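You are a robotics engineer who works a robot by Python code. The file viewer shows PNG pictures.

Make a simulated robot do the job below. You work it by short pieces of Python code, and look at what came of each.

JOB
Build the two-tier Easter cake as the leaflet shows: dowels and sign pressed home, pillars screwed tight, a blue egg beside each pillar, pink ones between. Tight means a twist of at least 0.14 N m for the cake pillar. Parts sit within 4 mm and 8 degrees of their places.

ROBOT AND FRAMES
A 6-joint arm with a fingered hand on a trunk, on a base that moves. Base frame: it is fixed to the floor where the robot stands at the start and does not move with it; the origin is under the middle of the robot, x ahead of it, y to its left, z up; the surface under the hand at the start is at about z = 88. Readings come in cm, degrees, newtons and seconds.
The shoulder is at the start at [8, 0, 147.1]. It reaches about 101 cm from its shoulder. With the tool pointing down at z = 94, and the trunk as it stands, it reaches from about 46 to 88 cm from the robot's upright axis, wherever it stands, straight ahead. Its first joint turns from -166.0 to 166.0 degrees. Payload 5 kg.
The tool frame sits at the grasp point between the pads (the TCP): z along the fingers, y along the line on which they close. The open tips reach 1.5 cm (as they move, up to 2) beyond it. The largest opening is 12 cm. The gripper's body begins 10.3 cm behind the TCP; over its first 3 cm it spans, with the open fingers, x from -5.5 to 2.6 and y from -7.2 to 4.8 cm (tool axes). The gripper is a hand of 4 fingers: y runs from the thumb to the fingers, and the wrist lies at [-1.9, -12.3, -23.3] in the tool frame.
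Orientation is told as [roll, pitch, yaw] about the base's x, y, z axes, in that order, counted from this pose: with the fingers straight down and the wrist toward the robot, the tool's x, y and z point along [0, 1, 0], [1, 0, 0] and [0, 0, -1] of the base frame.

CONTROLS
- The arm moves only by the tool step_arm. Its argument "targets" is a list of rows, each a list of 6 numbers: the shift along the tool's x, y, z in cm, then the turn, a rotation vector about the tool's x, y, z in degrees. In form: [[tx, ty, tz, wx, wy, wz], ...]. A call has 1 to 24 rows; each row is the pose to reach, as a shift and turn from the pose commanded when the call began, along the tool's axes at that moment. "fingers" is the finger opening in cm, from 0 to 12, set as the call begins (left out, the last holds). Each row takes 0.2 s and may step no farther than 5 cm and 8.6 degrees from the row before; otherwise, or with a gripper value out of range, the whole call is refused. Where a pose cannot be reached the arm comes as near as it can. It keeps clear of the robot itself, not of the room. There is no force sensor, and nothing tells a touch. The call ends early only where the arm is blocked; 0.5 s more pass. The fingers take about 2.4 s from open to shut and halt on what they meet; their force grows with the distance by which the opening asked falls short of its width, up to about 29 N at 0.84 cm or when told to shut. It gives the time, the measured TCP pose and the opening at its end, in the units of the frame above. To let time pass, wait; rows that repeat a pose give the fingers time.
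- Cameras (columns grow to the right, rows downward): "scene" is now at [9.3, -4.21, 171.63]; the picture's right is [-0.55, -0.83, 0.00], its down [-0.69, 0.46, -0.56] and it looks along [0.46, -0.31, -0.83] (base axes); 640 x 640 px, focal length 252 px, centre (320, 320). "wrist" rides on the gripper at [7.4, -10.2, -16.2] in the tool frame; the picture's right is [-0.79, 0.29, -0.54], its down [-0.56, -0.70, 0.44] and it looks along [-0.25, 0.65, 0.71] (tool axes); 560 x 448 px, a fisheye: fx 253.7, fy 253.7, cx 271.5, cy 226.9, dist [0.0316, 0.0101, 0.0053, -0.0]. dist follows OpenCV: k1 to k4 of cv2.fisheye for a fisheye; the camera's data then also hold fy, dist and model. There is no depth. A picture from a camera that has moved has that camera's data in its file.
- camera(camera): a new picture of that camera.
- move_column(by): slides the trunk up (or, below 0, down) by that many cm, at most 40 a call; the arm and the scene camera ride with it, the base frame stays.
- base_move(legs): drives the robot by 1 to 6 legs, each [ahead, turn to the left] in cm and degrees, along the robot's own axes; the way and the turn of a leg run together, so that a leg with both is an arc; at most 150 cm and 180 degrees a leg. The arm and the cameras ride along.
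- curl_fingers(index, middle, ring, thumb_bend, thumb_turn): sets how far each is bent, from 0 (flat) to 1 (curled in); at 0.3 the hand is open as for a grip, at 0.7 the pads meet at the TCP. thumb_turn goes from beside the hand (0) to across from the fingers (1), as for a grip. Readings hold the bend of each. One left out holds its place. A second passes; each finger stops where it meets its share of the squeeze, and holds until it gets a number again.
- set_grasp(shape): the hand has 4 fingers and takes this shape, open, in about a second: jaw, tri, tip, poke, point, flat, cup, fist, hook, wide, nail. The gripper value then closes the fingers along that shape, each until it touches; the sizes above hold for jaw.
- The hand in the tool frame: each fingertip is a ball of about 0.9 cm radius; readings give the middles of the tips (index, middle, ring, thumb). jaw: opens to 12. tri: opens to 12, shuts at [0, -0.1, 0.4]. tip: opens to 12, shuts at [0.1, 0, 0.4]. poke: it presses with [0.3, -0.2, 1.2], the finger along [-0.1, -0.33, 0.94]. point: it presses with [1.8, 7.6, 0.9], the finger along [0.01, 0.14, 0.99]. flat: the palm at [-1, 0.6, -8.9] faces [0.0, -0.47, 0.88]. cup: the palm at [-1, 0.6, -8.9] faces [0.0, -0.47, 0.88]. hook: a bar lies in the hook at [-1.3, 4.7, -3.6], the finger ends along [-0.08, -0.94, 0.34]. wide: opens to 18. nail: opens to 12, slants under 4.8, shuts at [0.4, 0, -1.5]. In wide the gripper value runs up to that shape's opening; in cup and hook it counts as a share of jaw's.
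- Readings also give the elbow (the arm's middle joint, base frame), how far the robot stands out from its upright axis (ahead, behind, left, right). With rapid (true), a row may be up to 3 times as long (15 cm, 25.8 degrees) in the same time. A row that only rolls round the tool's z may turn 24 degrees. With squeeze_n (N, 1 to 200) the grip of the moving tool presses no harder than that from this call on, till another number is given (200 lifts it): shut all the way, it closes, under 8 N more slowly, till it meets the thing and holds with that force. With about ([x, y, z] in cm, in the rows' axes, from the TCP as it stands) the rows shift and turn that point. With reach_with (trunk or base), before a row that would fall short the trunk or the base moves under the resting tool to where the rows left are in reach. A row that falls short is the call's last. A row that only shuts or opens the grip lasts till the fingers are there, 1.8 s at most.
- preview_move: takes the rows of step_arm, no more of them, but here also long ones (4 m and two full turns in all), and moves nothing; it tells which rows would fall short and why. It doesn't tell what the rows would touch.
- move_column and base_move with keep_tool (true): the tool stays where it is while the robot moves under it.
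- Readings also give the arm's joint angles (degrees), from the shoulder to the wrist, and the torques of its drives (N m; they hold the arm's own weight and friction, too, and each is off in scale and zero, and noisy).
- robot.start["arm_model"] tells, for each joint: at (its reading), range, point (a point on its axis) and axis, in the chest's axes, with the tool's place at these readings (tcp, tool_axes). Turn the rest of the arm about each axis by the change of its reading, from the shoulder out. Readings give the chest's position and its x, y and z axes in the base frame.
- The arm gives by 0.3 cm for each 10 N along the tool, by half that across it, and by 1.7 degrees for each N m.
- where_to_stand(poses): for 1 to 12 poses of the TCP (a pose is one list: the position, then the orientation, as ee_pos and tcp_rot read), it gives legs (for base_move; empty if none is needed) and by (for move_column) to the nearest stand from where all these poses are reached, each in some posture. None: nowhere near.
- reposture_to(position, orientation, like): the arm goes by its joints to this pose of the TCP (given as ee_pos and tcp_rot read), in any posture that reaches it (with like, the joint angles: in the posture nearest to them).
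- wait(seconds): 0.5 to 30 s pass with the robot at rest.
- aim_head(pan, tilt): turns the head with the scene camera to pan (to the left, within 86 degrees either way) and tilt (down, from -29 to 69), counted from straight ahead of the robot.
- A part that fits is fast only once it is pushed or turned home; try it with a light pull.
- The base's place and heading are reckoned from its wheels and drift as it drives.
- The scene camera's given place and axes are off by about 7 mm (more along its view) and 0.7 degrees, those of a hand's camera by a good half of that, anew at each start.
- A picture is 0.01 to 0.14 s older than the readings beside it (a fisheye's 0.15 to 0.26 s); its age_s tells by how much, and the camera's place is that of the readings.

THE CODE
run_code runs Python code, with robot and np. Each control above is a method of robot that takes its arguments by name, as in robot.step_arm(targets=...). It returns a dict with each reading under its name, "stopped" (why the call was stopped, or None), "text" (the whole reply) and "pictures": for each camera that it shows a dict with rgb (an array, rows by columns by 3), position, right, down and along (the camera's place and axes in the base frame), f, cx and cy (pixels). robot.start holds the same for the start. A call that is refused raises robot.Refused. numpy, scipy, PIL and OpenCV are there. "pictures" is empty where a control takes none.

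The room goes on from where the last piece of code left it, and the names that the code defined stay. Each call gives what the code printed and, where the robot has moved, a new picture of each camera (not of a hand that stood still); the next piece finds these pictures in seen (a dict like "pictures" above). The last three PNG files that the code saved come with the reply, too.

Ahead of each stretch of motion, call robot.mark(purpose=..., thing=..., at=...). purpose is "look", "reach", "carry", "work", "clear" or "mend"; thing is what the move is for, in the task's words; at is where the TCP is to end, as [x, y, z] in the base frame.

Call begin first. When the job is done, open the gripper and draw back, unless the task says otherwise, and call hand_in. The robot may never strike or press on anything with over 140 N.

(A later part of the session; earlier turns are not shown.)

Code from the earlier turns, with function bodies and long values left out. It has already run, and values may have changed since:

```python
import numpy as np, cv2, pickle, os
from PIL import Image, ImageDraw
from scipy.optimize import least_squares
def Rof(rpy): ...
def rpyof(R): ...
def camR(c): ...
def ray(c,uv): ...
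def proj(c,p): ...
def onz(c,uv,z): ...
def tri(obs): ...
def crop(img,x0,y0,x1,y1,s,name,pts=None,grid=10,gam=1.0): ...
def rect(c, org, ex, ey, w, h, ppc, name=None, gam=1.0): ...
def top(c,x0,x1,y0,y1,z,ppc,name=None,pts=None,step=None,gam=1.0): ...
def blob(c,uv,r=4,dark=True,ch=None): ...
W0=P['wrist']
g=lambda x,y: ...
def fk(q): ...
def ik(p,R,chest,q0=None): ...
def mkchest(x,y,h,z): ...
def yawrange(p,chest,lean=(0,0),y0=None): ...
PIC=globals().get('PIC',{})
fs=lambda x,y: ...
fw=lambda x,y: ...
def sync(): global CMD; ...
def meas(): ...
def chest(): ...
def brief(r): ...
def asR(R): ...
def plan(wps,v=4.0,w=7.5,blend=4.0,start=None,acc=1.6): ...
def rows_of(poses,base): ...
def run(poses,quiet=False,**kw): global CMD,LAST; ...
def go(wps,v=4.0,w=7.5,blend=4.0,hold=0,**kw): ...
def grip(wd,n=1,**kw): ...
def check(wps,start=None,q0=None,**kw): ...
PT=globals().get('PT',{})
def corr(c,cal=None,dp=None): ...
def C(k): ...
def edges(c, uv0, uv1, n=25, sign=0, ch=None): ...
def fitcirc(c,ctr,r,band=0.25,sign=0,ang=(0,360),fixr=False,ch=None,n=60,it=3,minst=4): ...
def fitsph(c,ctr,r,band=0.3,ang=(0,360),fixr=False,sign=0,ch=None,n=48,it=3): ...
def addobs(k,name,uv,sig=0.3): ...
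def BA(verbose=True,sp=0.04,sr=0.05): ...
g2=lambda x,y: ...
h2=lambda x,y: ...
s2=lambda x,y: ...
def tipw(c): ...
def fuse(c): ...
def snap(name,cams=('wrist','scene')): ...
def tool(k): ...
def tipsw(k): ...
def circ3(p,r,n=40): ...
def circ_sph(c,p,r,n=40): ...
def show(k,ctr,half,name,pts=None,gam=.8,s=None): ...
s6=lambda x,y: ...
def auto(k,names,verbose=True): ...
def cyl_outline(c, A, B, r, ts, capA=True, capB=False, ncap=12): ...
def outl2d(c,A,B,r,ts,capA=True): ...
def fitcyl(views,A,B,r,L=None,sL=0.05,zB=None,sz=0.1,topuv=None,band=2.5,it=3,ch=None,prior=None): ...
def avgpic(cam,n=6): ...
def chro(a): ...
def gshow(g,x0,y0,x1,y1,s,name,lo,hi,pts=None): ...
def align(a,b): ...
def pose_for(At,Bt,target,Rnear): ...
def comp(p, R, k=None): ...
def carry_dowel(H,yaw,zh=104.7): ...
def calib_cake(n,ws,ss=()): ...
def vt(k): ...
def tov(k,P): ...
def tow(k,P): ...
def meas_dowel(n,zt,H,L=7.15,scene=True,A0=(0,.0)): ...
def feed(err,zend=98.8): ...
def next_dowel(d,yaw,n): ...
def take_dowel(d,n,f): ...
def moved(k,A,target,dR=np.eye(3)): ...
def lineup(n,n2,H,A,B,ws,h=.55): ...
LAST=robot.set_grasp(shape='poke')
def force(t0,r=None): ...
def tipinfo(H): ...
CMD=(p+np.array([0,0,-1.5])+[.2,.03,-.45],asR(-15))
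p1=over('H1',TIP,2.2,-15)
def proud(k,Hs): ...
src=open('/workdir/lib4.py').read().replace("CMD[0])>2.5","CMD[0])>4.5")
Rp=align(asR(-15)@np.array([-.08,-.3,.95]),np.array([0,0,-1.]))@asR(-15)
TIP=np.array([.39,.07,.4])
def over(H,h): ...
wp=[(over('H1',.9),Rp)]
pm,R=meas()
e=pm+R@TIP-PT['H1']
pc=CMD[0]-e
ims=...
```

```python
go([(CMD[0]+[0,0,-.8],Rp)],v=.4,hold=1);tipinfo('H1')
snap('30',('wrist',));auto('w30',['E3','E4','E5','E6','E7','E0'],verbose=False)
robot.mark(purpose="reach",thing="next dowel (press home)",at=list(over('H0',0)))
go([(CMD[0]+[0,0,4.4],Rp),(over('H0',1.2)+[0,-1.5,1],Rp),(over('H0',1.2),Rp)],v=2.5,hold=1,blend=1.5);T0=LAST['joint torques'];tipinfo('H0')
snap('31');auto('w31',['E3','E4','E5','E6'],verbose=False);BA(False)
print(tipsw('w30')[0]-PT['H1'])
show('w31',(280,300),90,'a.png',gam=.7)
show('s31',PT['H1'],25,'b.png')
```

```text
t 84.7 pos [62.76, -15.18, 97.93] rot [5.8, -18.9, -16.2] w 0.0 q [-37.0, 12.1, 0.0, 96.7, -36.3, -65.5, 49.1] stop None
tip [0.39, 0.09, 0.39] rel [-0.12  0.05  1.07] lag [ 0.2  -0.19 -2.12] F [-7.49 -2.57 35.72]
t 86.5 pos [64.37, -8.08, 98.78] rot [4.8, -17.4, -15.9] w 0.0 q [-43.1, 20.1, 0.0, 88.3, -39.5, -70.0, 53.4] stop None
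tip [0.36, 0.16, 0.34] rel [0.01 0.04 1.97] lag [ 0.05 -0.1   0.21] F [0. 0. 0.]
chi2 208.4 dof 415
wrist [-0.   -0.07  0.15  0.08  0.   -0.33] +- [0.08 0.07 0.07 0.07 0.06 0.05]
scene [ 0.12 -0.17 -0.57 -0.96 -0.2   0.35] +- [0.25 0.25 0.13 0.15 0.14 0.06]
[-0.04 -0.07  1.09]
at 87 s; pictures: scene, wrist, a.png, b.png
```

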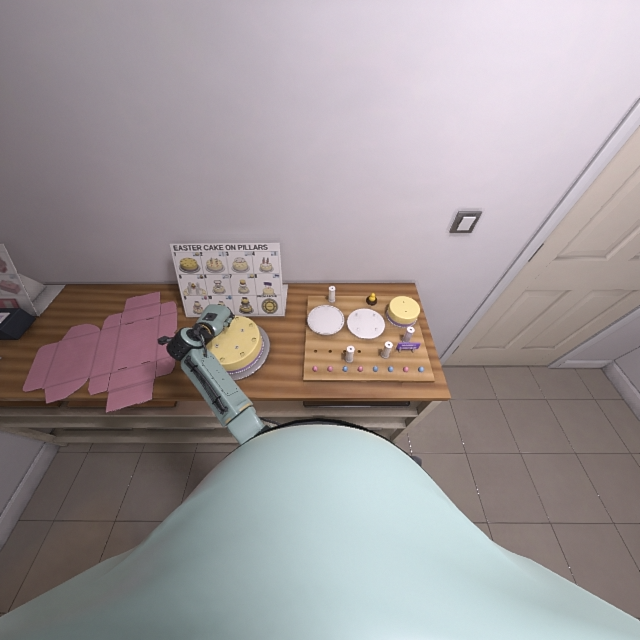

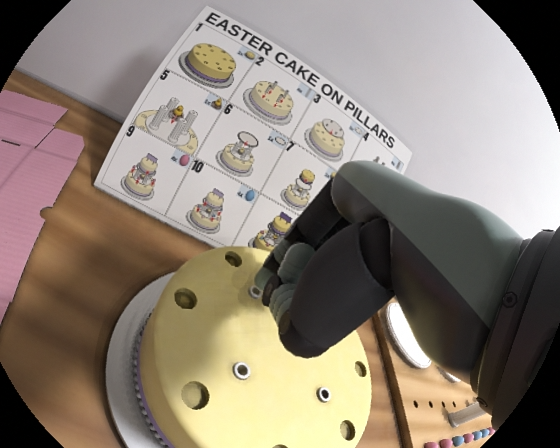

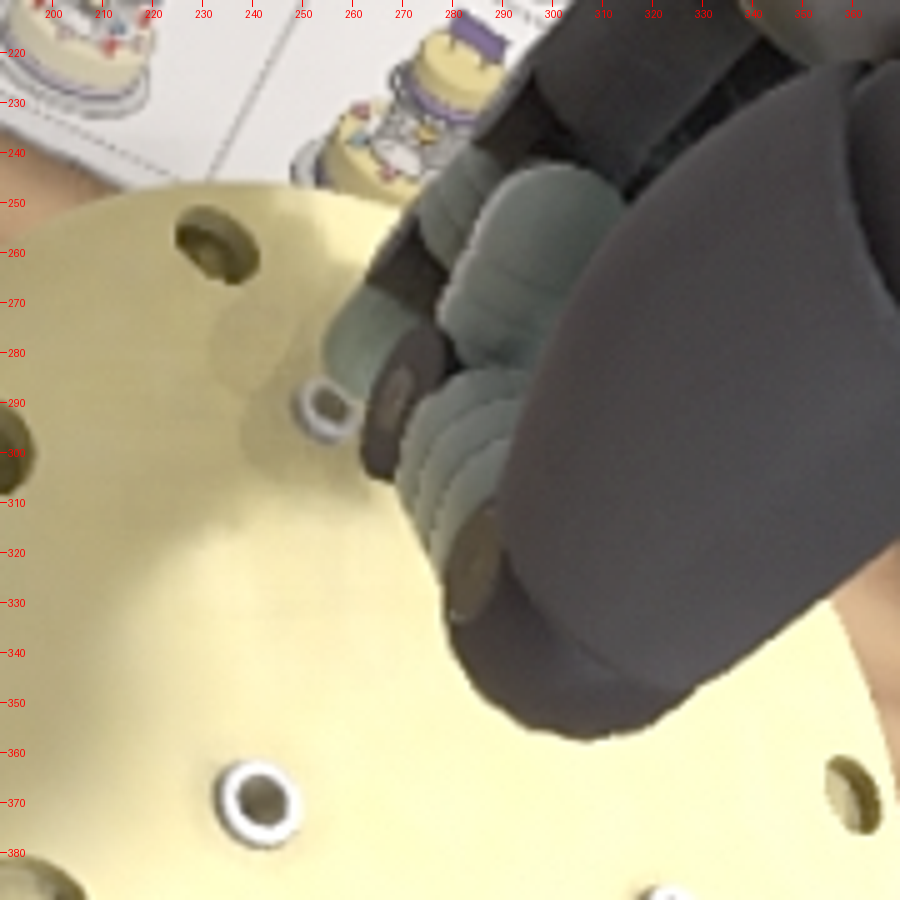

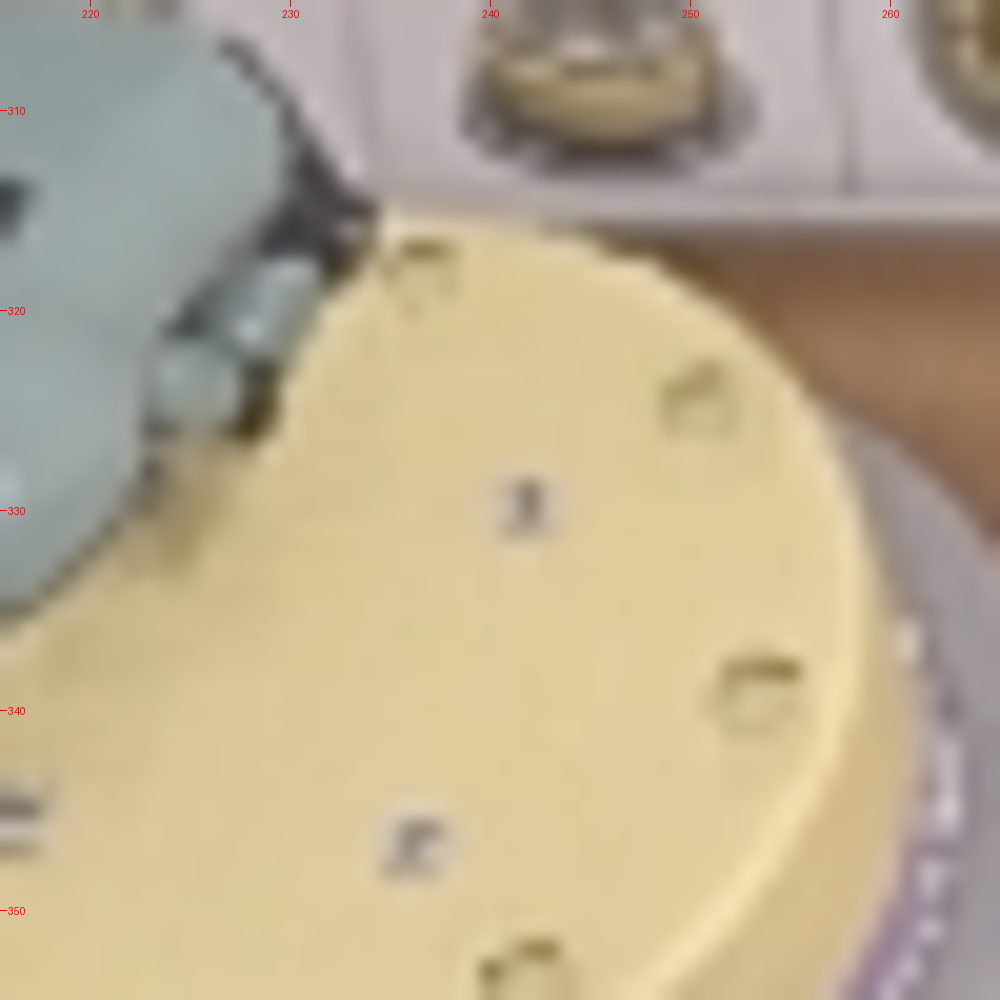

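```python
robot.mark(purpose="work",thing="dowel (press home)",at=list(over('H0',0)))
pm,R=meas();e=pm+R@TIP-PT['H0'];h=e[2];e[2]=0
pc=CMD[0]-e
go([(pc+[0,0,-(h-1.3)-.15],Rp,.5)],hold=1);tipinfo('H0')
snap('32',('wrist',));auto('w32',['E3','E5','E6','E7'],verbose=False)
go([(pc+[0,0,-(h-1.1)-2.1],Rp,.5)],hold=1);tipinfo('H0')
snap('33',('wrist',));auto('w33',['E3','E5','E6','E7'],verbose=False);BA(False)
for k in('w32','w33'):print(tipsw(k)[0]-PT['H0'])
ims=[np.array(show(k,PT['H0'],14,None,gam=.7,s=18,pts=[circ3(PT['H0'],.625,10)]))[:500,:500] for k in('w31','w32','w33')]
Image.fromarray(np.hstack(ims)).save('a.png')
```

```text
t 87.6 pos [64.35, -8.23, 98.15] rot [4.9, -17.4, -15.8] w 0.0 q [-43.0, 19.8, 0.0, 87.4, -39.7, -69.0, 54.2] stop None
tip [0.34, 0.12, 0.37] rel [-0.02 -0.12  1.29] lag [ 0.09 -0.04  0.11] F [ 2.31  0.82 -0.89]
t 89.1 pos [64.4, -8.07, 97.89] rot [5.9, -18.5, -16.0] w 0.0 q [-43.0, 19.4, 0.0, 86.5, -40.7, -66.8, 55.9] stop None
tip [0.34, 0.12, 0.37] rel [0.03 0.04 1.04] lag [ 0.04 -0.2  -1.78] F [-3.21 -1.25 29.28]
chi2 216.5 dof 431
wrist [ 0.02 -0.07  0.13  0.09 -0.01 -0.33] +- [0.07 0.06 0.06 0.06 0.06 0.05]
scene [ 0.13 -0.17 -0.6  -0.96 -0.2   0.34] +- [0.25 0.25 0.12 0.15 0.14 0.06]
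[ 0.01 -0.06  1.27]
[-0.   -0.02  1.1 ]
at 89 s; pictures: scene, wrist, a.png
```

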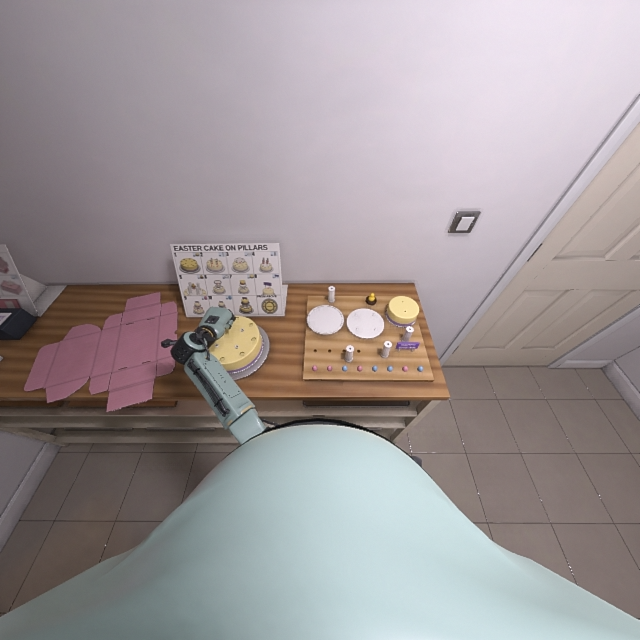

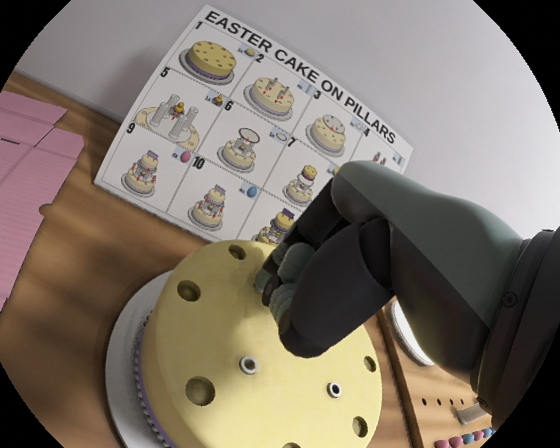

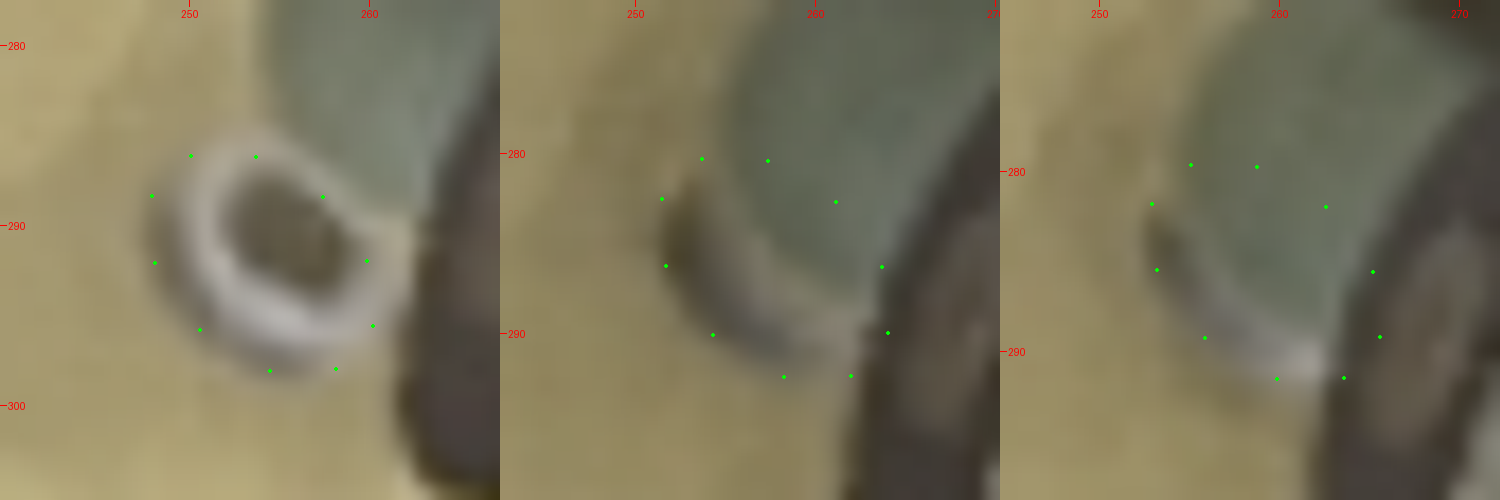

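```python
def press(H,n,ws,depth=2.0):
    d=PT[H]-(meas()[0]+Rp@TIP);d[2]=0;d/=np.linalg.norm(d)
    robot.mark(purpose="reach",thing="next dowel (press home)",at=list(over(H,0)))
    global T0
    go([(np.r_[CMD[0][:2],over(H,2.4)[2]],Rp),(over(H,2.2)-1.5*d,Rp),(over(H,1.2),Rp)],v=2.5,hold=1,blend=1.5);T0=LAST['joint torques'];tipinfo(H)
    snap(n+'a',('wrist',));auto('w'+n+'a',ws,verbose=False)
    robot.mark(purpose="work",thing="dowel (press home)",at=list(over(H,0)))
    pm,R=meas();e=pm+R@TIP-PT[H];h=e[2];e[2]=0;pc=CMD[0]-e
    go([(pc+[0,0,-.4],Rp,1),(pc+[0,0,-(h-1.1)-depth],Rp,.5)],hold=1,blend=.1);tipinfo(H)
    snap(n,('wrist',));auto('w'+n,ws,verbose=False);BA(False)
    print(tipsw('w'+n)[0]-PT[H])
    ims=[np.array(show(k,PT[H],14,None,gam=.7,s=18,pts=[circ3(PT[H],.625,10)]))[:500,:500] for k in('w'+n+'a','w'+n)]
    Image.fromarray(np.hstack(ims)).save('a.png')
press('H3','34',['E3','E4','E5','E6'])
```

```text
t 91.0 pos [57.11, -6.75, 98.78] rot [4.9, -17.4, -15.8] w 0.0 q [-49.8, 13.5, 0.0, 97.9, -42.6, -76.4, 56.4] stop None
tip [0.43, -0.16, 0.3] rel [-0.43  0.03  1.89] lag [0.2  0.07 0.24] F [0. 0. 0.]
t 92.6 pos [57.3, -6.38, 97.75] rot [5.7, -18.4, -15.9] w 0.0 q [-49.8, 13.3, 0.0, 95.3, -43.6, -73.4, 58.9] stop None
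tip [0.39, 0.1, 0.44] rel [0.04 0.3  0.81] lag [ 0.21 -0.23 -1.48] F [-2.85  0.91 24.38]
chi2 226.2 dof 447
wrist [ 0.   -0.07  0.14  0.1  -0.   -0.33] +- [0.07 0.06 0.06 0.06 0.06 0.05]
scene [ 0.12 -0.15 -0.58 -0.95 -0.2   0.34] +- [0.25 0.25 0.12 0.15 0.14 0.06]
[0.08 0.23 0.96]
at 93 s; pictures: scene, wrist, a.png
```

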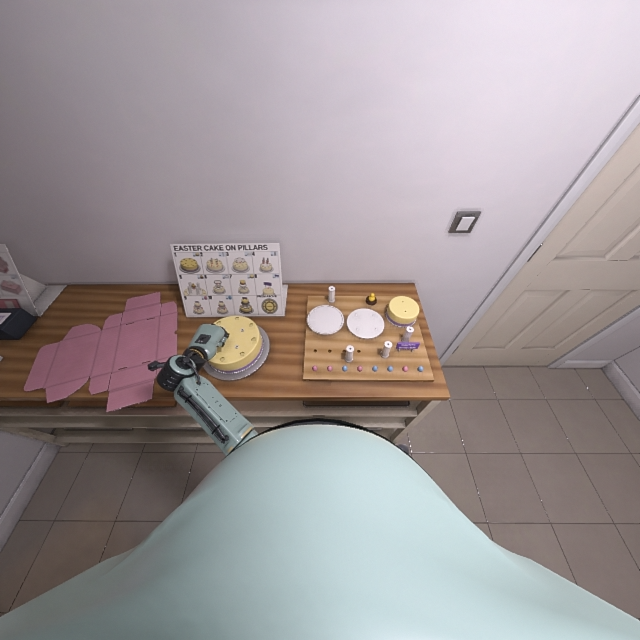

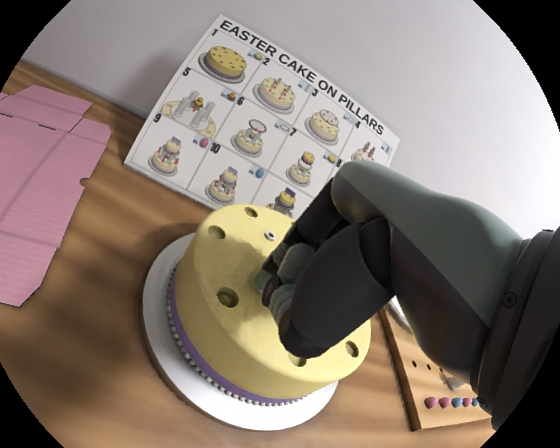

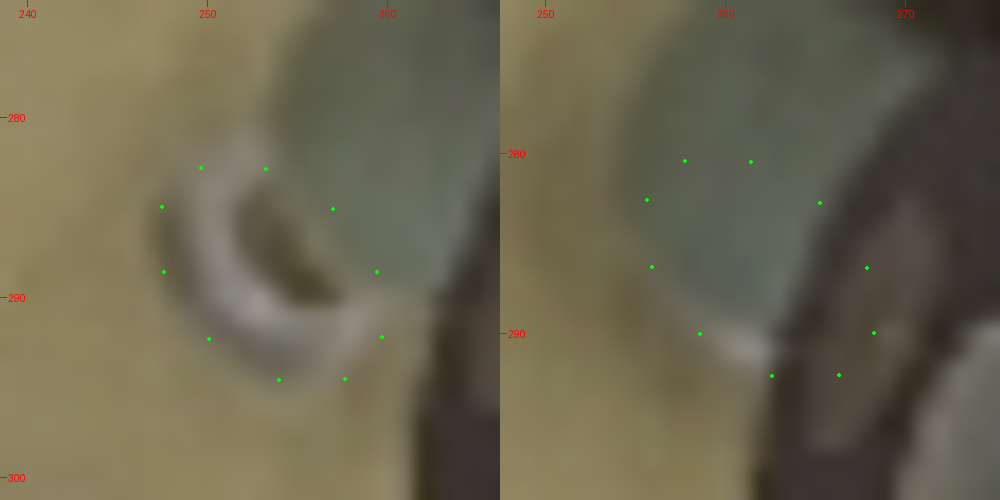

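```python
press('H2','35',['E3','E4','E5','E6','E7'])
for k in('w35a','w35'): proud(k,['H0','H3'])
proud('w34',['H0'])
ims=[np.array(show('w35',PT[H],12,None,gam=.7,s=18,pts=[circ3(PT[H],.625,10)]))[:430,:430] for H in('H0','H1','H3')]
Image.fromarray(np.hstack(ims)).save('b.png')
```

```text
t 94.1 pos [55.62, -13.73, 99.12] rot [4.9, -17.3, -15.7] w 0.0 q [-43.8, 6.0, 0.0, 108.3, -38.6, -74.9, 50.1] stop None
tip [0.3, -0.02, 0.45] rel [-0.3  -0.06  2.15] lag [ 0.2   0.   -0.13] F [0. 0. 0.]
t 96.0 pos [55.87, -13.75, 97.95] rot [5.9, -18.7, -16.1] w 0.0 q [-43.8, 5.4, 0.0, 105.7, -40.0, -71.2, 53.0] stop None
tip [0.3, -0.02, 0.45] rel [-0.03 -0.08  0.98] lag [ 0.16  0.02 -2.08] F [-4.28 -2.89 31.04]
chi2 237.0 dof 463
wrist [ 0.01 -0.07  0.12  0.1  -0.   -0.35] +- [0.07 0.06 0.06 0.06 0.06 0.05]
scene [ 0.14 -0.16 -0.61 -0.96 -0.21  0.33] +- [0.25 0.25 0.11 0.15 0.14 0.06]
[-0.06 -0.02  0.99]
w35a H0 proud [0.31] [-0.03 -0.01] px/cm 8.0 r 0.33
w35a H3 proud [0.32] [-0.08 -0.04] px/cm 8.6 r 0.37
w35 H0 proud [0.28] [-0.63 -0.34] px/cm 8.5 r 0.32
w35 H3 proud [0.3] [-0.08 -0.04] px/cm 9.5 r 0.37
w34 H0 proud [0.31] [-0.22 -0.17] px/cm 8.2 r 0.34
at 96 s; pictures: scene, wrist, a.png, b.png
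```

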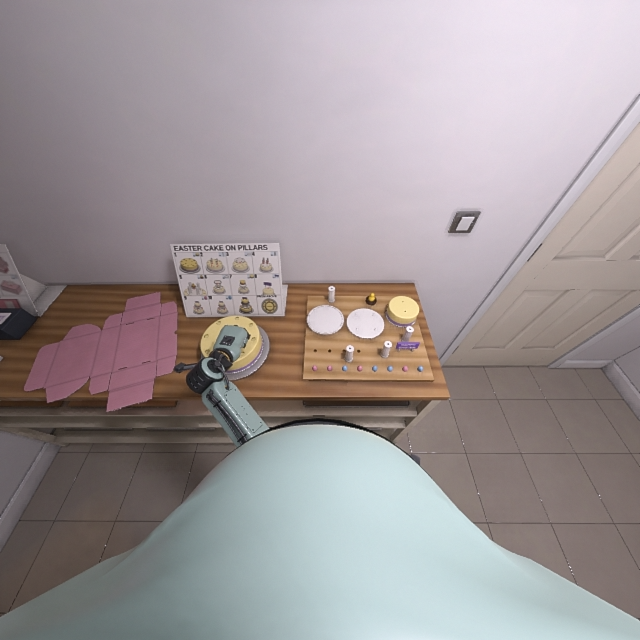

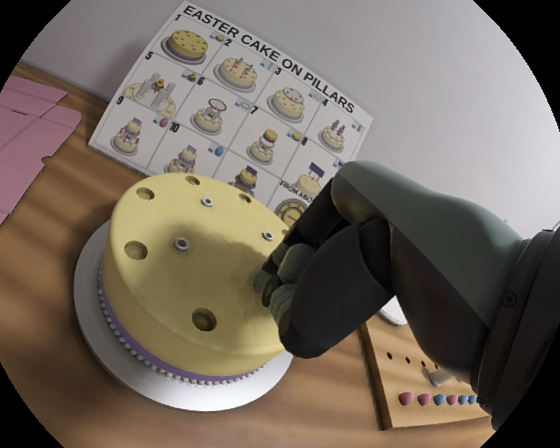

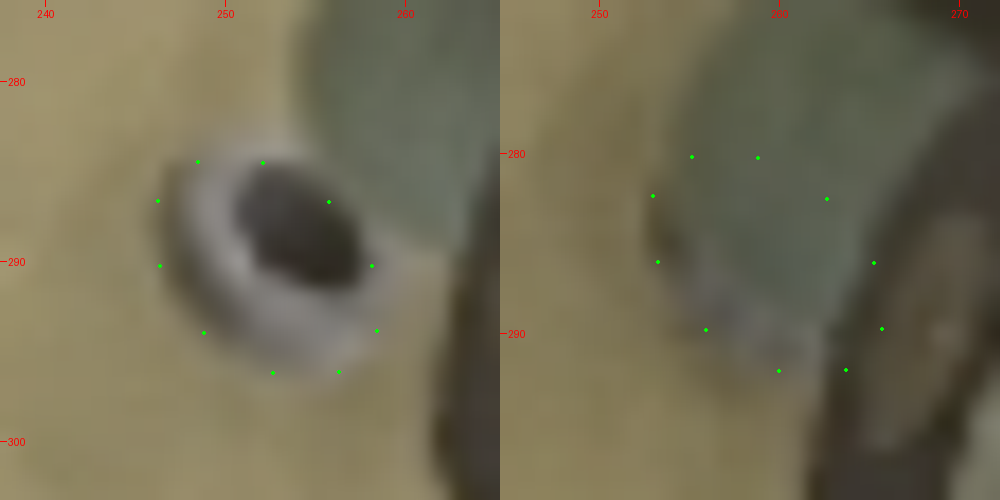

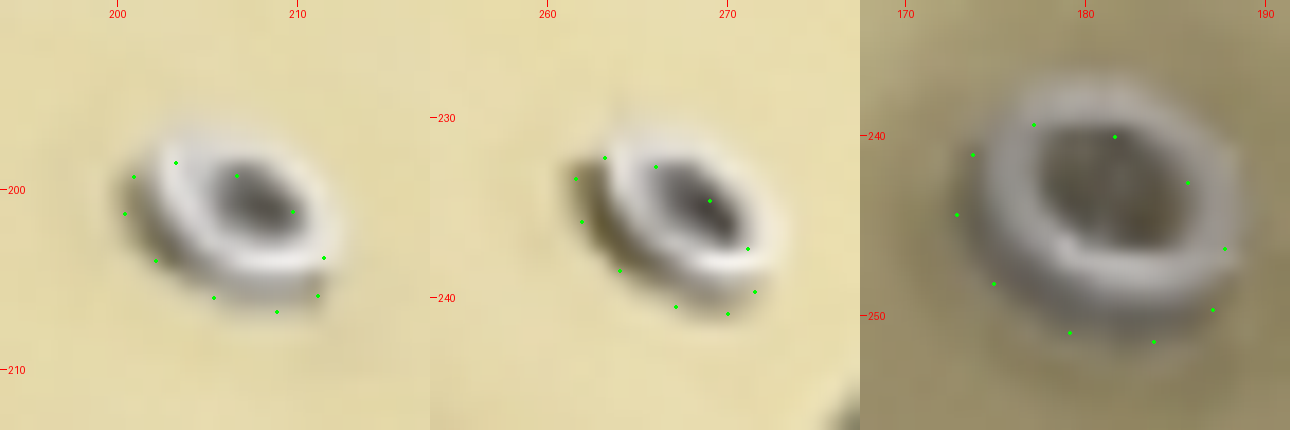

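```python
def tops(H,ks):
    ob=[]
    for k in ks:
        c=C(k);ft=fitcirc(c,PT[H]+[0,0,.28],.36,band=.17,sign=1,it=4)
        if ft['mad']<.02 and .3<ft['r']<.41 and ft['n']>50: ob.append((c,ft['uv'],k))
    s=least_squares(lambda x:np.concatenate([proj(c,PT[H]+x)-uv for c,uv,k in ob]),[0,0,.3])
    sd=np.sqrt(np.diag(np.linalg.pinv(s.jac.T@s.jac)))*.12
    print(H,np.round(s.x,3),'+-',np.round(sd,3),'rms %.2f'%np.sqrt(np.mean(s.fun**2)),[o[2] for o in ob])
W=lambda *a:['w%s'%i for i in a]
print('before');tops('H0',W(13,14,15,21,22,24,25,26,27,28,29,30,31));tops('H3',W(21,22,24,25,26,27,28,29,30,31,32,33));tops('H1',W(21,22,24,25,26,27))
print('H2 after first');tops('H2',W(28,29,30,31,32,33));tops('H2',W(24,28))
print('after');tops('H0',W('34a',34,'35a',35));
for H in('H0','H1','H3'):
    print(H,[np.round(fitcirc(C(k),PT[H]+[0,0,.3],.36,band=.17,sign=1,it=4)['c']-PT[H],3) for k in('w35a','w35')])
for H,ks in(('H0',W(29,30,31)),('H3',W(29,30,31,32)),('H1',W(24,25,26)),('H2',W(24,28,29,31))):
    print(H,[np.round(fitcirc(C(k),PT[H]+[0,0,.3],.36,band=.17,sign=1,it=4)['c']-PT[H],3) for k in ks])
```

```text
before
H0 [-0.03 -0.01  0.28] +- [0.01 0.   0.01] rms 0.19 ['w13', 'w14', 'w15', 'w21', 'w22', 'w24', 'w25', 'w26', 'w27', 'w28', 'w29', 'w30', 'w31']
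H3 [-0.    0.04  0.27] +- [0.01 0.   0.01] rms 0.10 ['w21', 'w22', 'w24', 'w25', 'w26', 'w27', 'w28', 'w29', 'w30', 'w31', 'w32', 'w33']
H1 [-0.06  0.08  0.33] +- [0.04 0.03 0.06] rms 0.14 ['w21', 'w22', 'w25', 'w26', 'w27']
H2 after first
H2 [ 0.02 -0.02  0.27] +- [0.01 0.01 0.01] rms 0.07 ['w28', 'w29', 'w30', 'w31', 'w32', 'w33']
H2 [ 0.02 -0.01  0.31] +- [0.01 0.02 0.05] rms 0.02 ['w24', 'w28']
after
H0 [ 0.01 -0.    0.31] +- [0.01 0.01 0.01] rms 0.00 ['w35a']
H0 [array([ 0.02, -0.01,  0.3 ]), array([-0.04, -0.07,  0.3 ])]
H1 [array([-0.  , -0.04,  0.3 ]), array([-0.02, -0.03,  0.3 ])]
H3 [array([ 0.01, -0.01,  0.3 ]), array([ 0.  , -0.01,  0.3 ])]
H0 [array([-0.06, -0.  ,  0.3 ]), array([-0.03, -0.01,  0.3 ]), array([-0.06,  0.05,  0.3 ])]
H3 [array([-0.02,  0.05,  0.3 ]), array([-0.02,  0.04,  0.3 ]), array([-0.03,  0.06,  0.3 ]), array([-0.01,  0.06,  0.3 ])]
H1 [array([-0.18,  0.16,  0.3 ]), array([-0.04,  0.06,  0.3 ]), array([-0.02,  0.08,  0.3 ])]
H2 [array([ 0.02, -0.01,  0.3 ]), array([ 0.02, -0.01,  0.3 ]), array([ 0.01, -0.01,  0.3 ]), array([-0.  ,  0.02,  0.3 ])]
at 96 s; pictures: none, as the robot has not moved
```

```python
go([(CMD[0]+[0,0,-1.4],Rp)],v=.4,hold=1);tipinfo('H2')
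snap('36',('wrist',));auto('w36',['E3','E4','E5','E6','E7'],verbose=False);BA(False)
for k,H in(('w29','H1'),('w30','H1'),('w32','H0'),('w33','H0'),('w34','H3'),('w35','H2'),('w36','H2')):
    print(k,tipsw(k)[0]-PT[H],tow(k,[.35,.05,.4])-PT[H])
ims=[np.array(show(k,PT[H],12,None,gam=.7,s=18,pts=[circ3(PT[H],.625,10)]))[:430,:430] for k,H in(('w29','H1'),('w30','H1'),('w35','H2'),('w36','H2'))]
Image.fromarray(np.vstack([np.hstack(ims[:2]),np.hstack(ims[2:])])).save('a.png')
```

```text
t 97.5 pos [55.88, -13.76, 97.94] rot [6.7, -19.7, -16.4] w 0.0 q [-43.8, 5.1, 0.0, 105.2, -40.5, -69.7, 54.1] stop None
tip [0.3, -0.02, 0.45] rel [ 0.   -0.09  0.95] lag [ 0.15  0.03 -3.47] F [-7.16 -4.97 52.09]
chi2 241.6 dof 471
wrist [ 0.02 -0.06  0.1   0.09 -0.01 -0.36] +- [0.07 0.06 0.06 0.06 0.06 0.05]
scene [ 0.14 -0.17 -0.63 -0.97 -0.21  0.33] +- [0.25 0.25 0.11 0.15 0.14 0.06]
w29 [ 0.02 -0.09  1.03] [ 0.16 -0.21  1.05]
w30 [-0.   -0.07  1.06] [ 0.09 -0.14  1.07]
w32 [ 0.04 -0.06  1.25] [ 0.12 -0.08  1.23]
w33 [ 0.03 -0.03  1.09] [ 0.11 -0.05  1.08]
w34 [0.13 0.23 0.93] [0.2  0.15 0.98]
w35 [-0.04 -0.02  0.98] [ 0.15 -0.04  1.09]
w36 [-0.07 -0.03  0.92] [ 0.12 -0.05  1.03]
at 97 s; pictures: scene, wrist, a.png
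```

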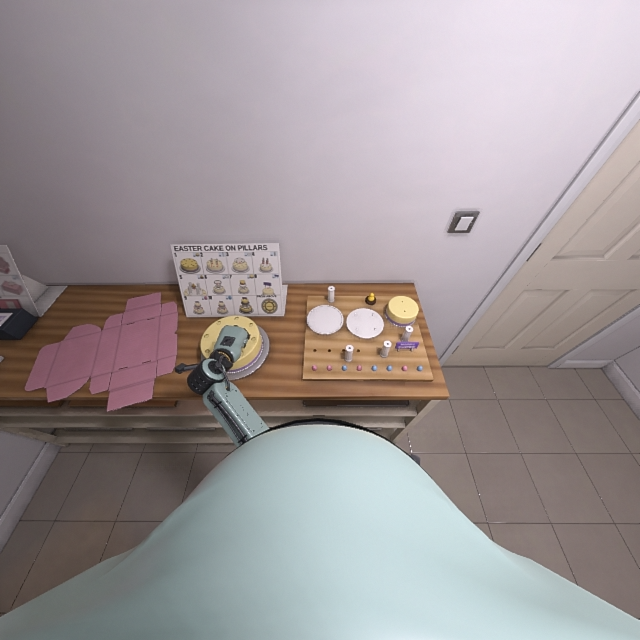

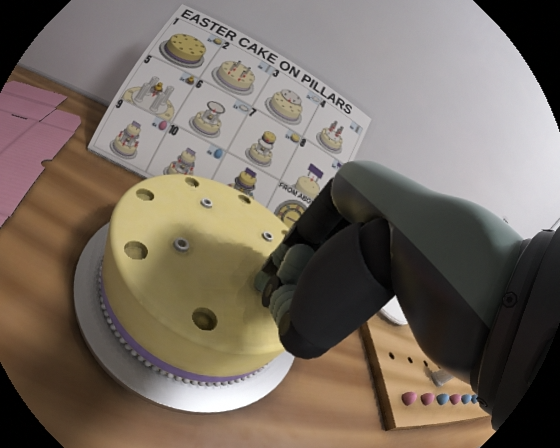

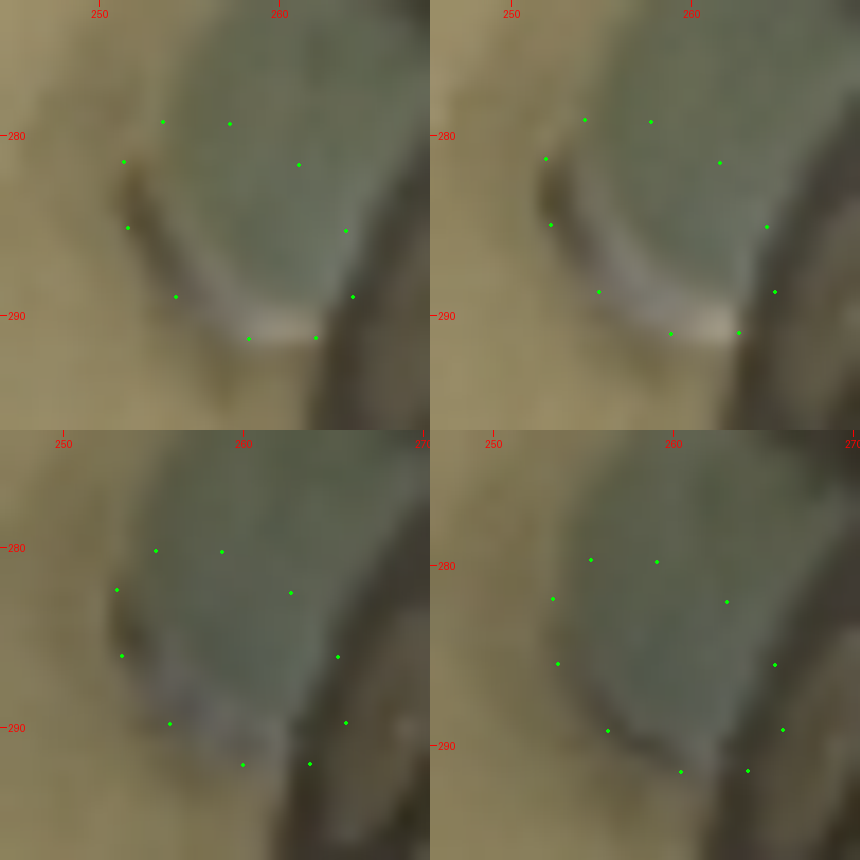

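```python
robot.mark(purpose="clear",thing="dowels",at=list(over('H2',4.5)))
go([(over('H2',4.5),Rp)],v=2.5,hold=1)
snap('37');auto('w37',['E3','E4','E5','E6','E7','E0'],verbose=False);BA(False)
proud('w37',['H0','H1','H2','H3'])
ims=[np.array(show('w37',PT[H],12,None,gam=.7,s=18,pts=[circ3(PT[H],.625,10)]))[:430,:430] for H in('H0','H1','H3','H2')]
Image.fromarray(np.vstack([np.hstack(ims[:2]),np.hstack(ims[2:])])).save('a.png')
```

```text
t 99.2 pos [55.86, -13.81, 102.23] rot [5.0, -17.4, -15.8] w 0.0 q [-43.7, 7.8, 0.0, 111.6, -37.9, -78.9, 46.7] stop None
chi2 246.7 dof 481
wrist [ 0.01 -0.05  0.1   0.08 -0.   -0.36] +- [0.07 0.06 0.06 0.06 0.06 0.05]
scene [ 0.13 -0.16 -0.63 -0.96 -0.21  0.33] +- [0.25 0.25 0.11 0.15 0.14 0.06]
w37 H0 proud [0.31] [0.02 0.01] px/cm 7.0 r 0.33
w37 H1 proud [0.32] [-0.37 -0.3 ] px/cm 6.8 r 0.33
w37 H2 proud [0.31] [-0.21 -0.21] px/cm 7.0 r 0.36
w37 H3 proud [0.29] [-0.05 -0.02] px/cm 7.0 r 0.37
at 99 s; pictures: scene, wrist, a.png
```

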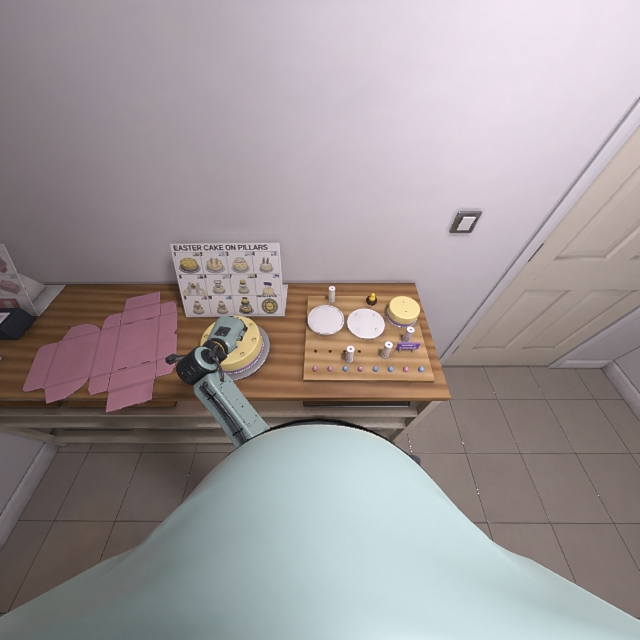

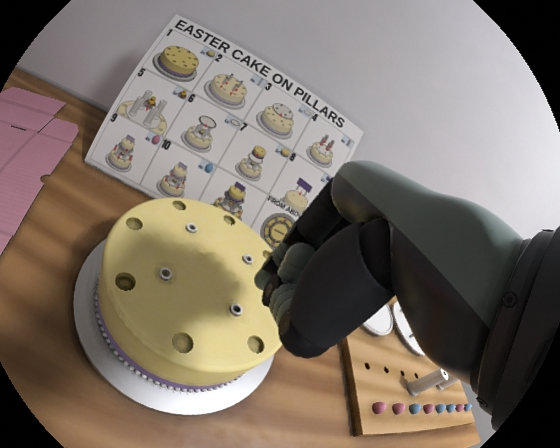

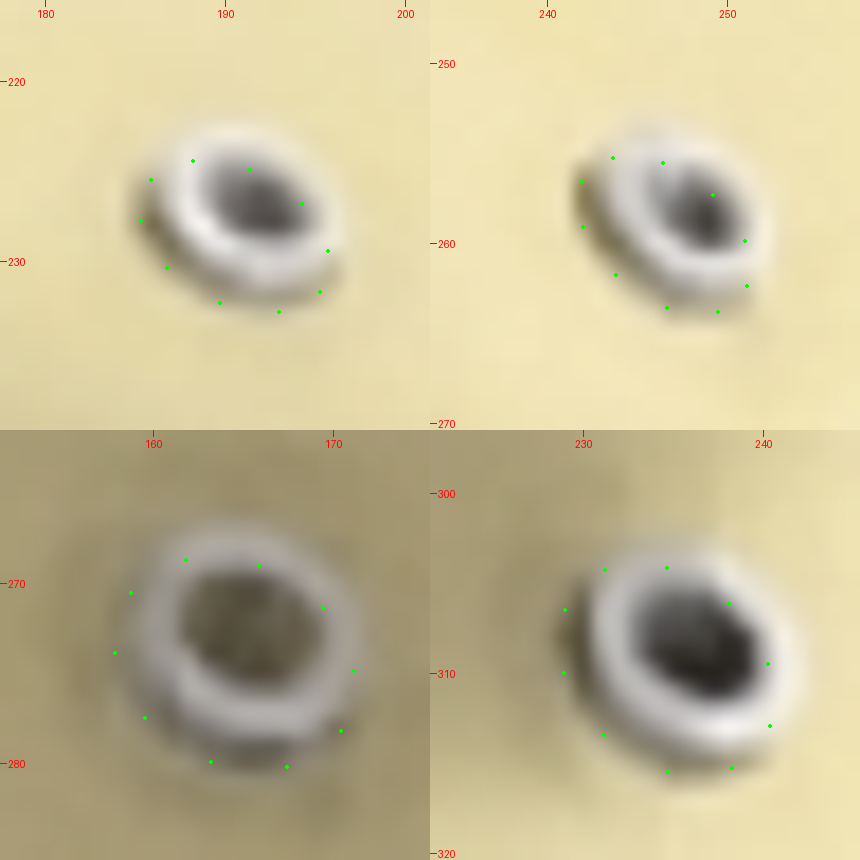

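```python
crop(PIC['w16'],205,125,325,235,10,'a.png',gam=1.5)
crop(PIC['w16'],55,105,220,250,7,'b.png',gam=1.5)
ims=[np.array(show(k,[63.5,-63.5,91],50,None,gam=1.5,s=6))[:590,:590] for k in('w7','w18')]
c=corr(dict(W0,cam='wrist'))
ims.append(np.array(crop(W0,285,352,385,448,6,None,gam=2))[:570,:590]);ims.append(np.array(show('w20',[70,-48,91],60,None,gam=1.5,s=5))[:570,:590])
Image.fromarray(np.vstack([np.hstack(ims[:2]),np.hstack(ims[2:])])).save('c.png')
```

```text
at 99 s; pictures: a.png, b.png, c.png
```

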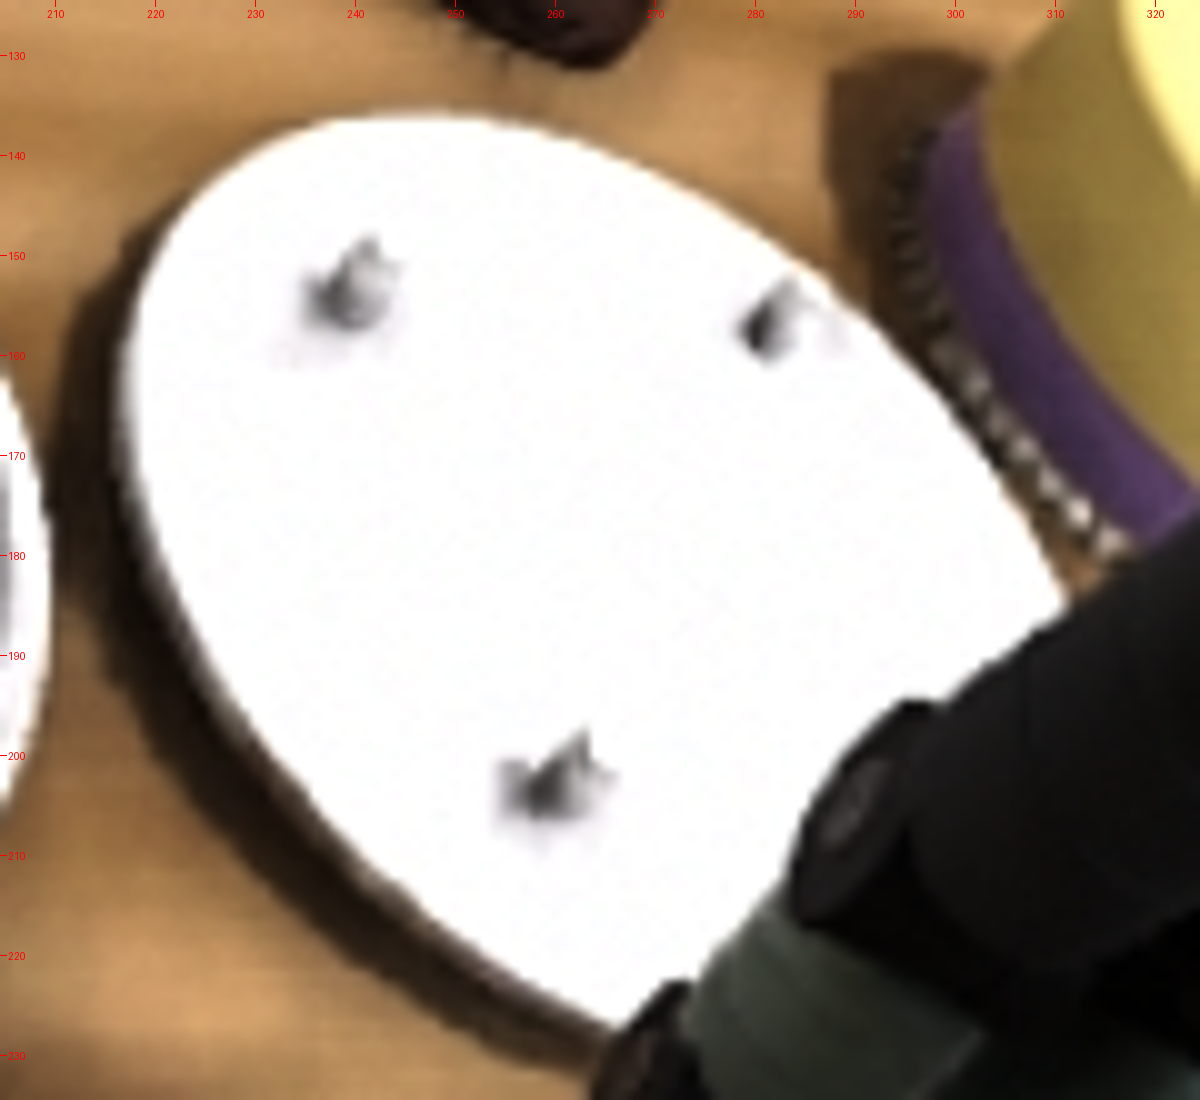

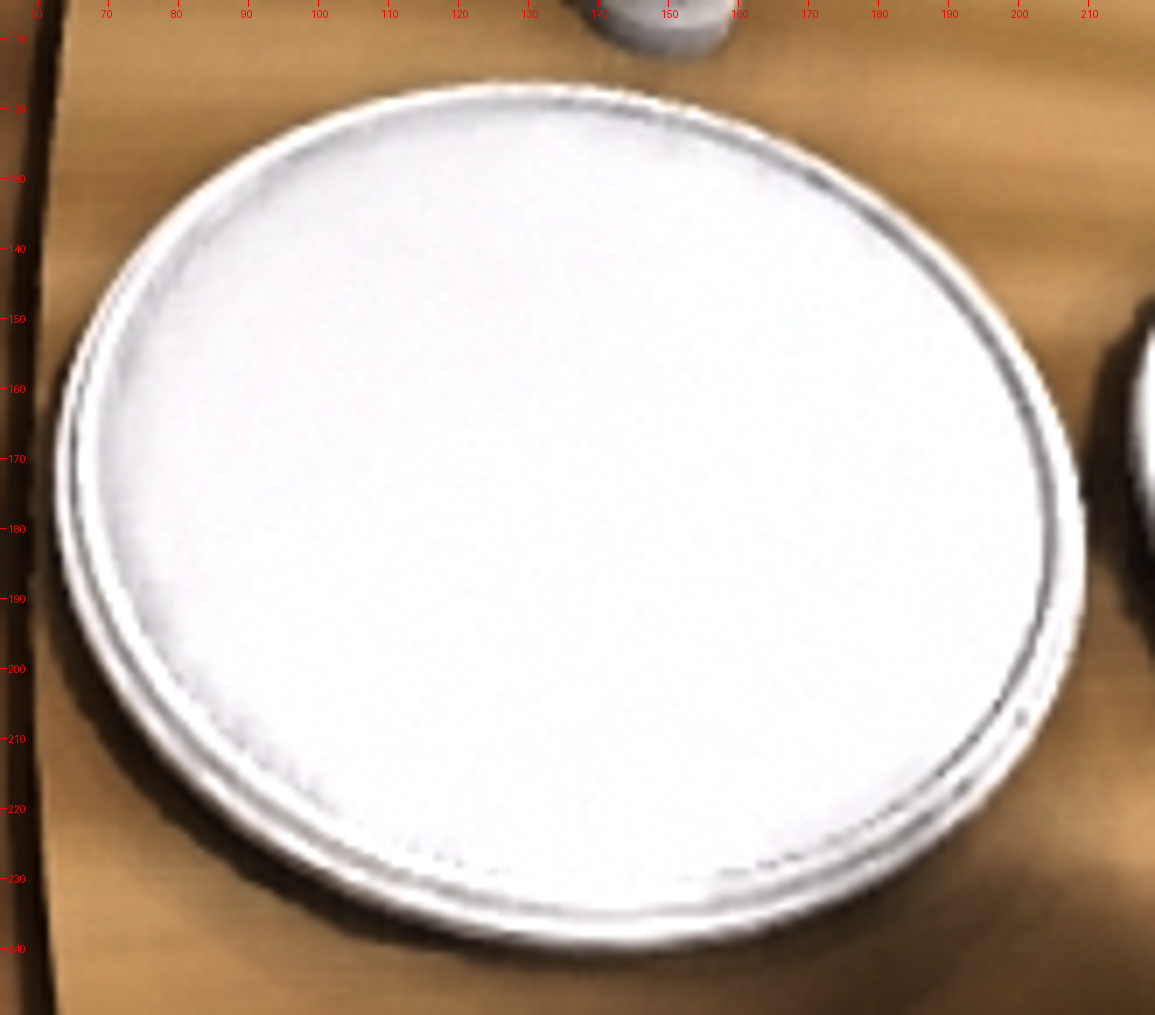

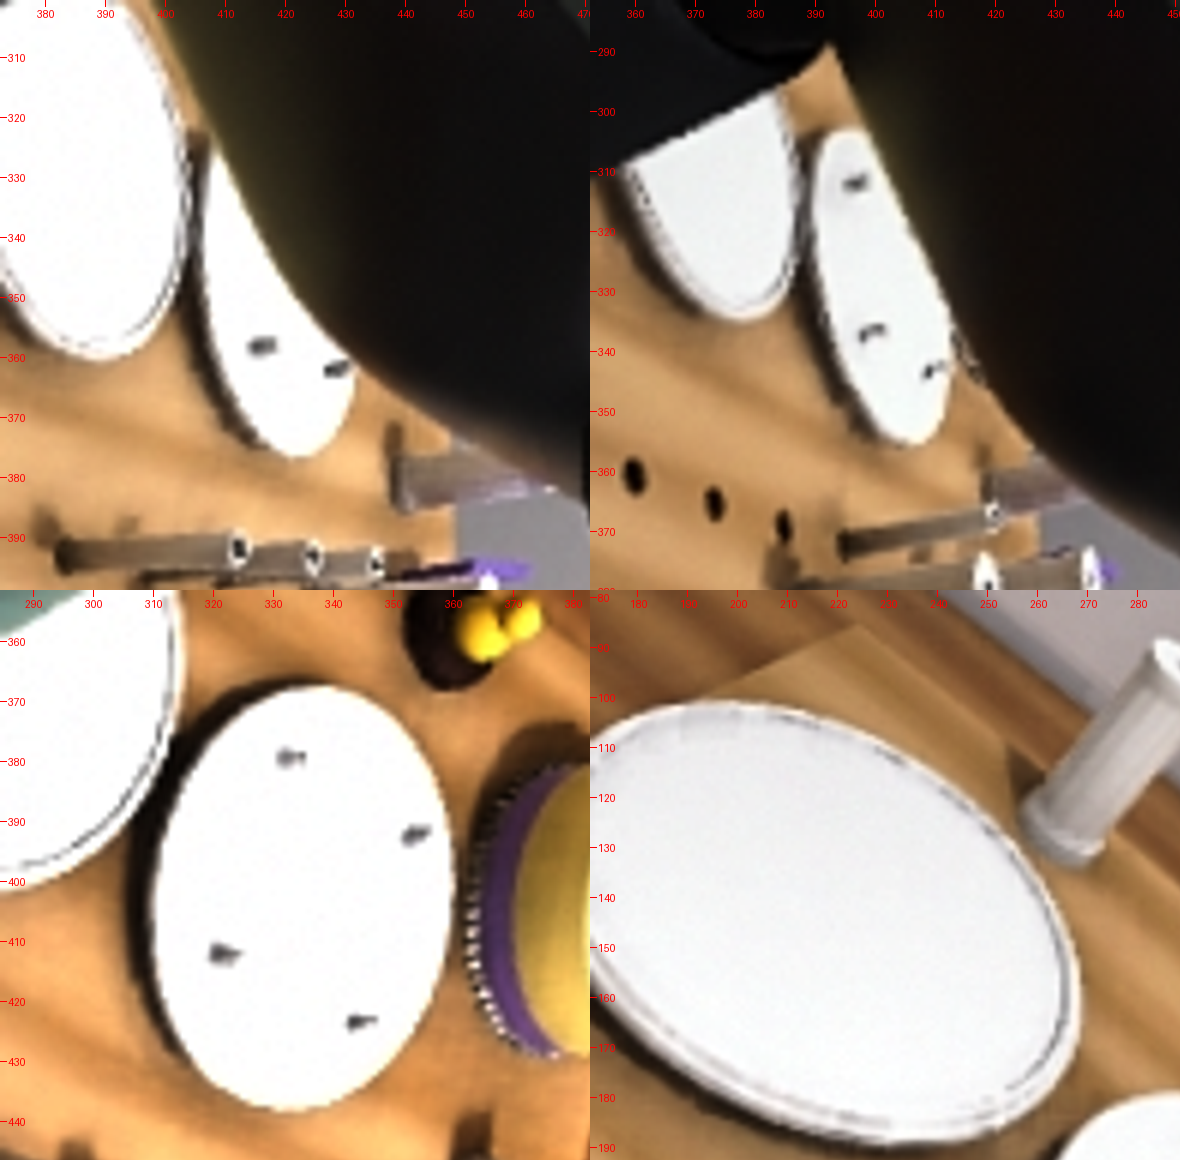

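```python
def handmask(k):
    # rough mask of the hand: dark or green-grey pixels near the picture's middle
    a=PIC[k]['rgb'].astype(float);g=a.mean(2);m=((a[...,0]<=a[...,1]+6)&(g<150)).astype(np.uint8)
    m=cv2.morphologyEx(m,cv2.MORPH_OPEN,np.ones((7,7),np.uint8));return cv2.dilate(m,np.ones((9,9),np.uint8))>0
def fitdisc(ks,x,band=2.5,it=4,fix={},ch=(0,0,1),n=90,usemask=True,angs=None):
    x=np.array(x,float);a=np.linspace(0,2*np.pi,n,endpoint=False);D=np.stack([np.cos(a),np.sin(a),0*a],1)
    def outl(c,x):
        P=np.array([x[0],x[1],x[3]])+D*x[2];uv=proj(c,P);t=proj(c,P+.01*np.cross([0,0,1],D))-uv
        n2=np.stack([t[:,1],-t[:,0]],1);n2/=np.linalg.norm(n2,axis=1)[:,None];n2*=np.sign(((proj(c,P+.01*D)-uv)*n2).sum(1))[:,None]
        ub=proj(c,P-[0,0,x[4]]);near=((ub-uv)*n2).sum(1)>0
        return np.where(near[:,None],ub,uv),n2,near
    for _ in range(it):
        E=[]
        for k in ks:
            c=C(k);uv,n2,near=outl(c,x);b=band if k[0]=='w' else 1.5
            e,st=edges(c,uv-b*n2,uv+b*n2,sign=-1,ch=ch);m=(st>10)&(e[:,0]>3)&(e[:,0]<c['rgb'].shape[1]-4)&(e[:,1]>3)&(e[:,1]<c['rgb'].shape[0]-4)
            if usemask and k[0]=='w': hm=handmask(k);m&=~hm[np.clip(e[:,1].astype(int),0,447),np.clip(e[:,0].astype(int),0,559)]
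            E.append((e,m))
        def res(x):
            o=[]
            for k,(e,m) in zip(ks,E):
                uv,n2,_=outl(C(k),x);o.append(((e-uv)*n2).sum(1)[m])
            o.append(np.array([(x[i]-v)*100 for i,v in fix.items()]+[0]))
            return np.concatenate(o)
        s=least_squares(res,x,loss='cauchy',f_scale=.4);x=s.x
    print(np.round(x,3),'mad %.2f'%np.median(np.abs(s.fun)),[int(m.sum()) for e,m in E]);return x,E
c=C('w1');f=fitcirc(c,onz(c,(151.5,262.5),91),7.5,band=1,sign=-1);print(f['c'],f['r'])
xs,E=fitdisc(['w1','w16','w20','w18','w7','s2'],[*f['c'][:2],f['r'],91,.3],band=4)
f=fitcirc(c,onz(c,(84,198.5),90.5),7.5,band=1,sign=-1);print(f['c'],f['r'])
xt,E2=fitdisc(['w1','w16','w20','w2','w6','w11','s1'],[*f['c'][:2],f['r'],90.5,.3],band=4)
print(PT['tc'],PT['pD'],PT['H0'])
top(C('w1'),54,73,-73,-54,xs[3],55,'a.png',gam=1.8)
top(C('w16'),54,73,-73,-54,xs[3],55,'b.png',gam=1.8)
```

```text
[ 64.61 -62.5   91.  ] 7.514759094952297
[ 64.61 -62.52   7.54  90.97   0.  ] mad 0.19 [51, 61, 28, 88, 51, 90]
[ 68.79 -46.54  90.5 ] 7.623738118622309
[ 68.57 -46.72   7.5   91.04   0.21] mad 0.21 [90, 90, 90, 77, 64, 75, 89]
[ 83.85 -40.86  89.53] [ 79.58 -50.84  97.14] [64.64 -7.81 96.59]
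at 99 s; pictures: a.png, b.png
```

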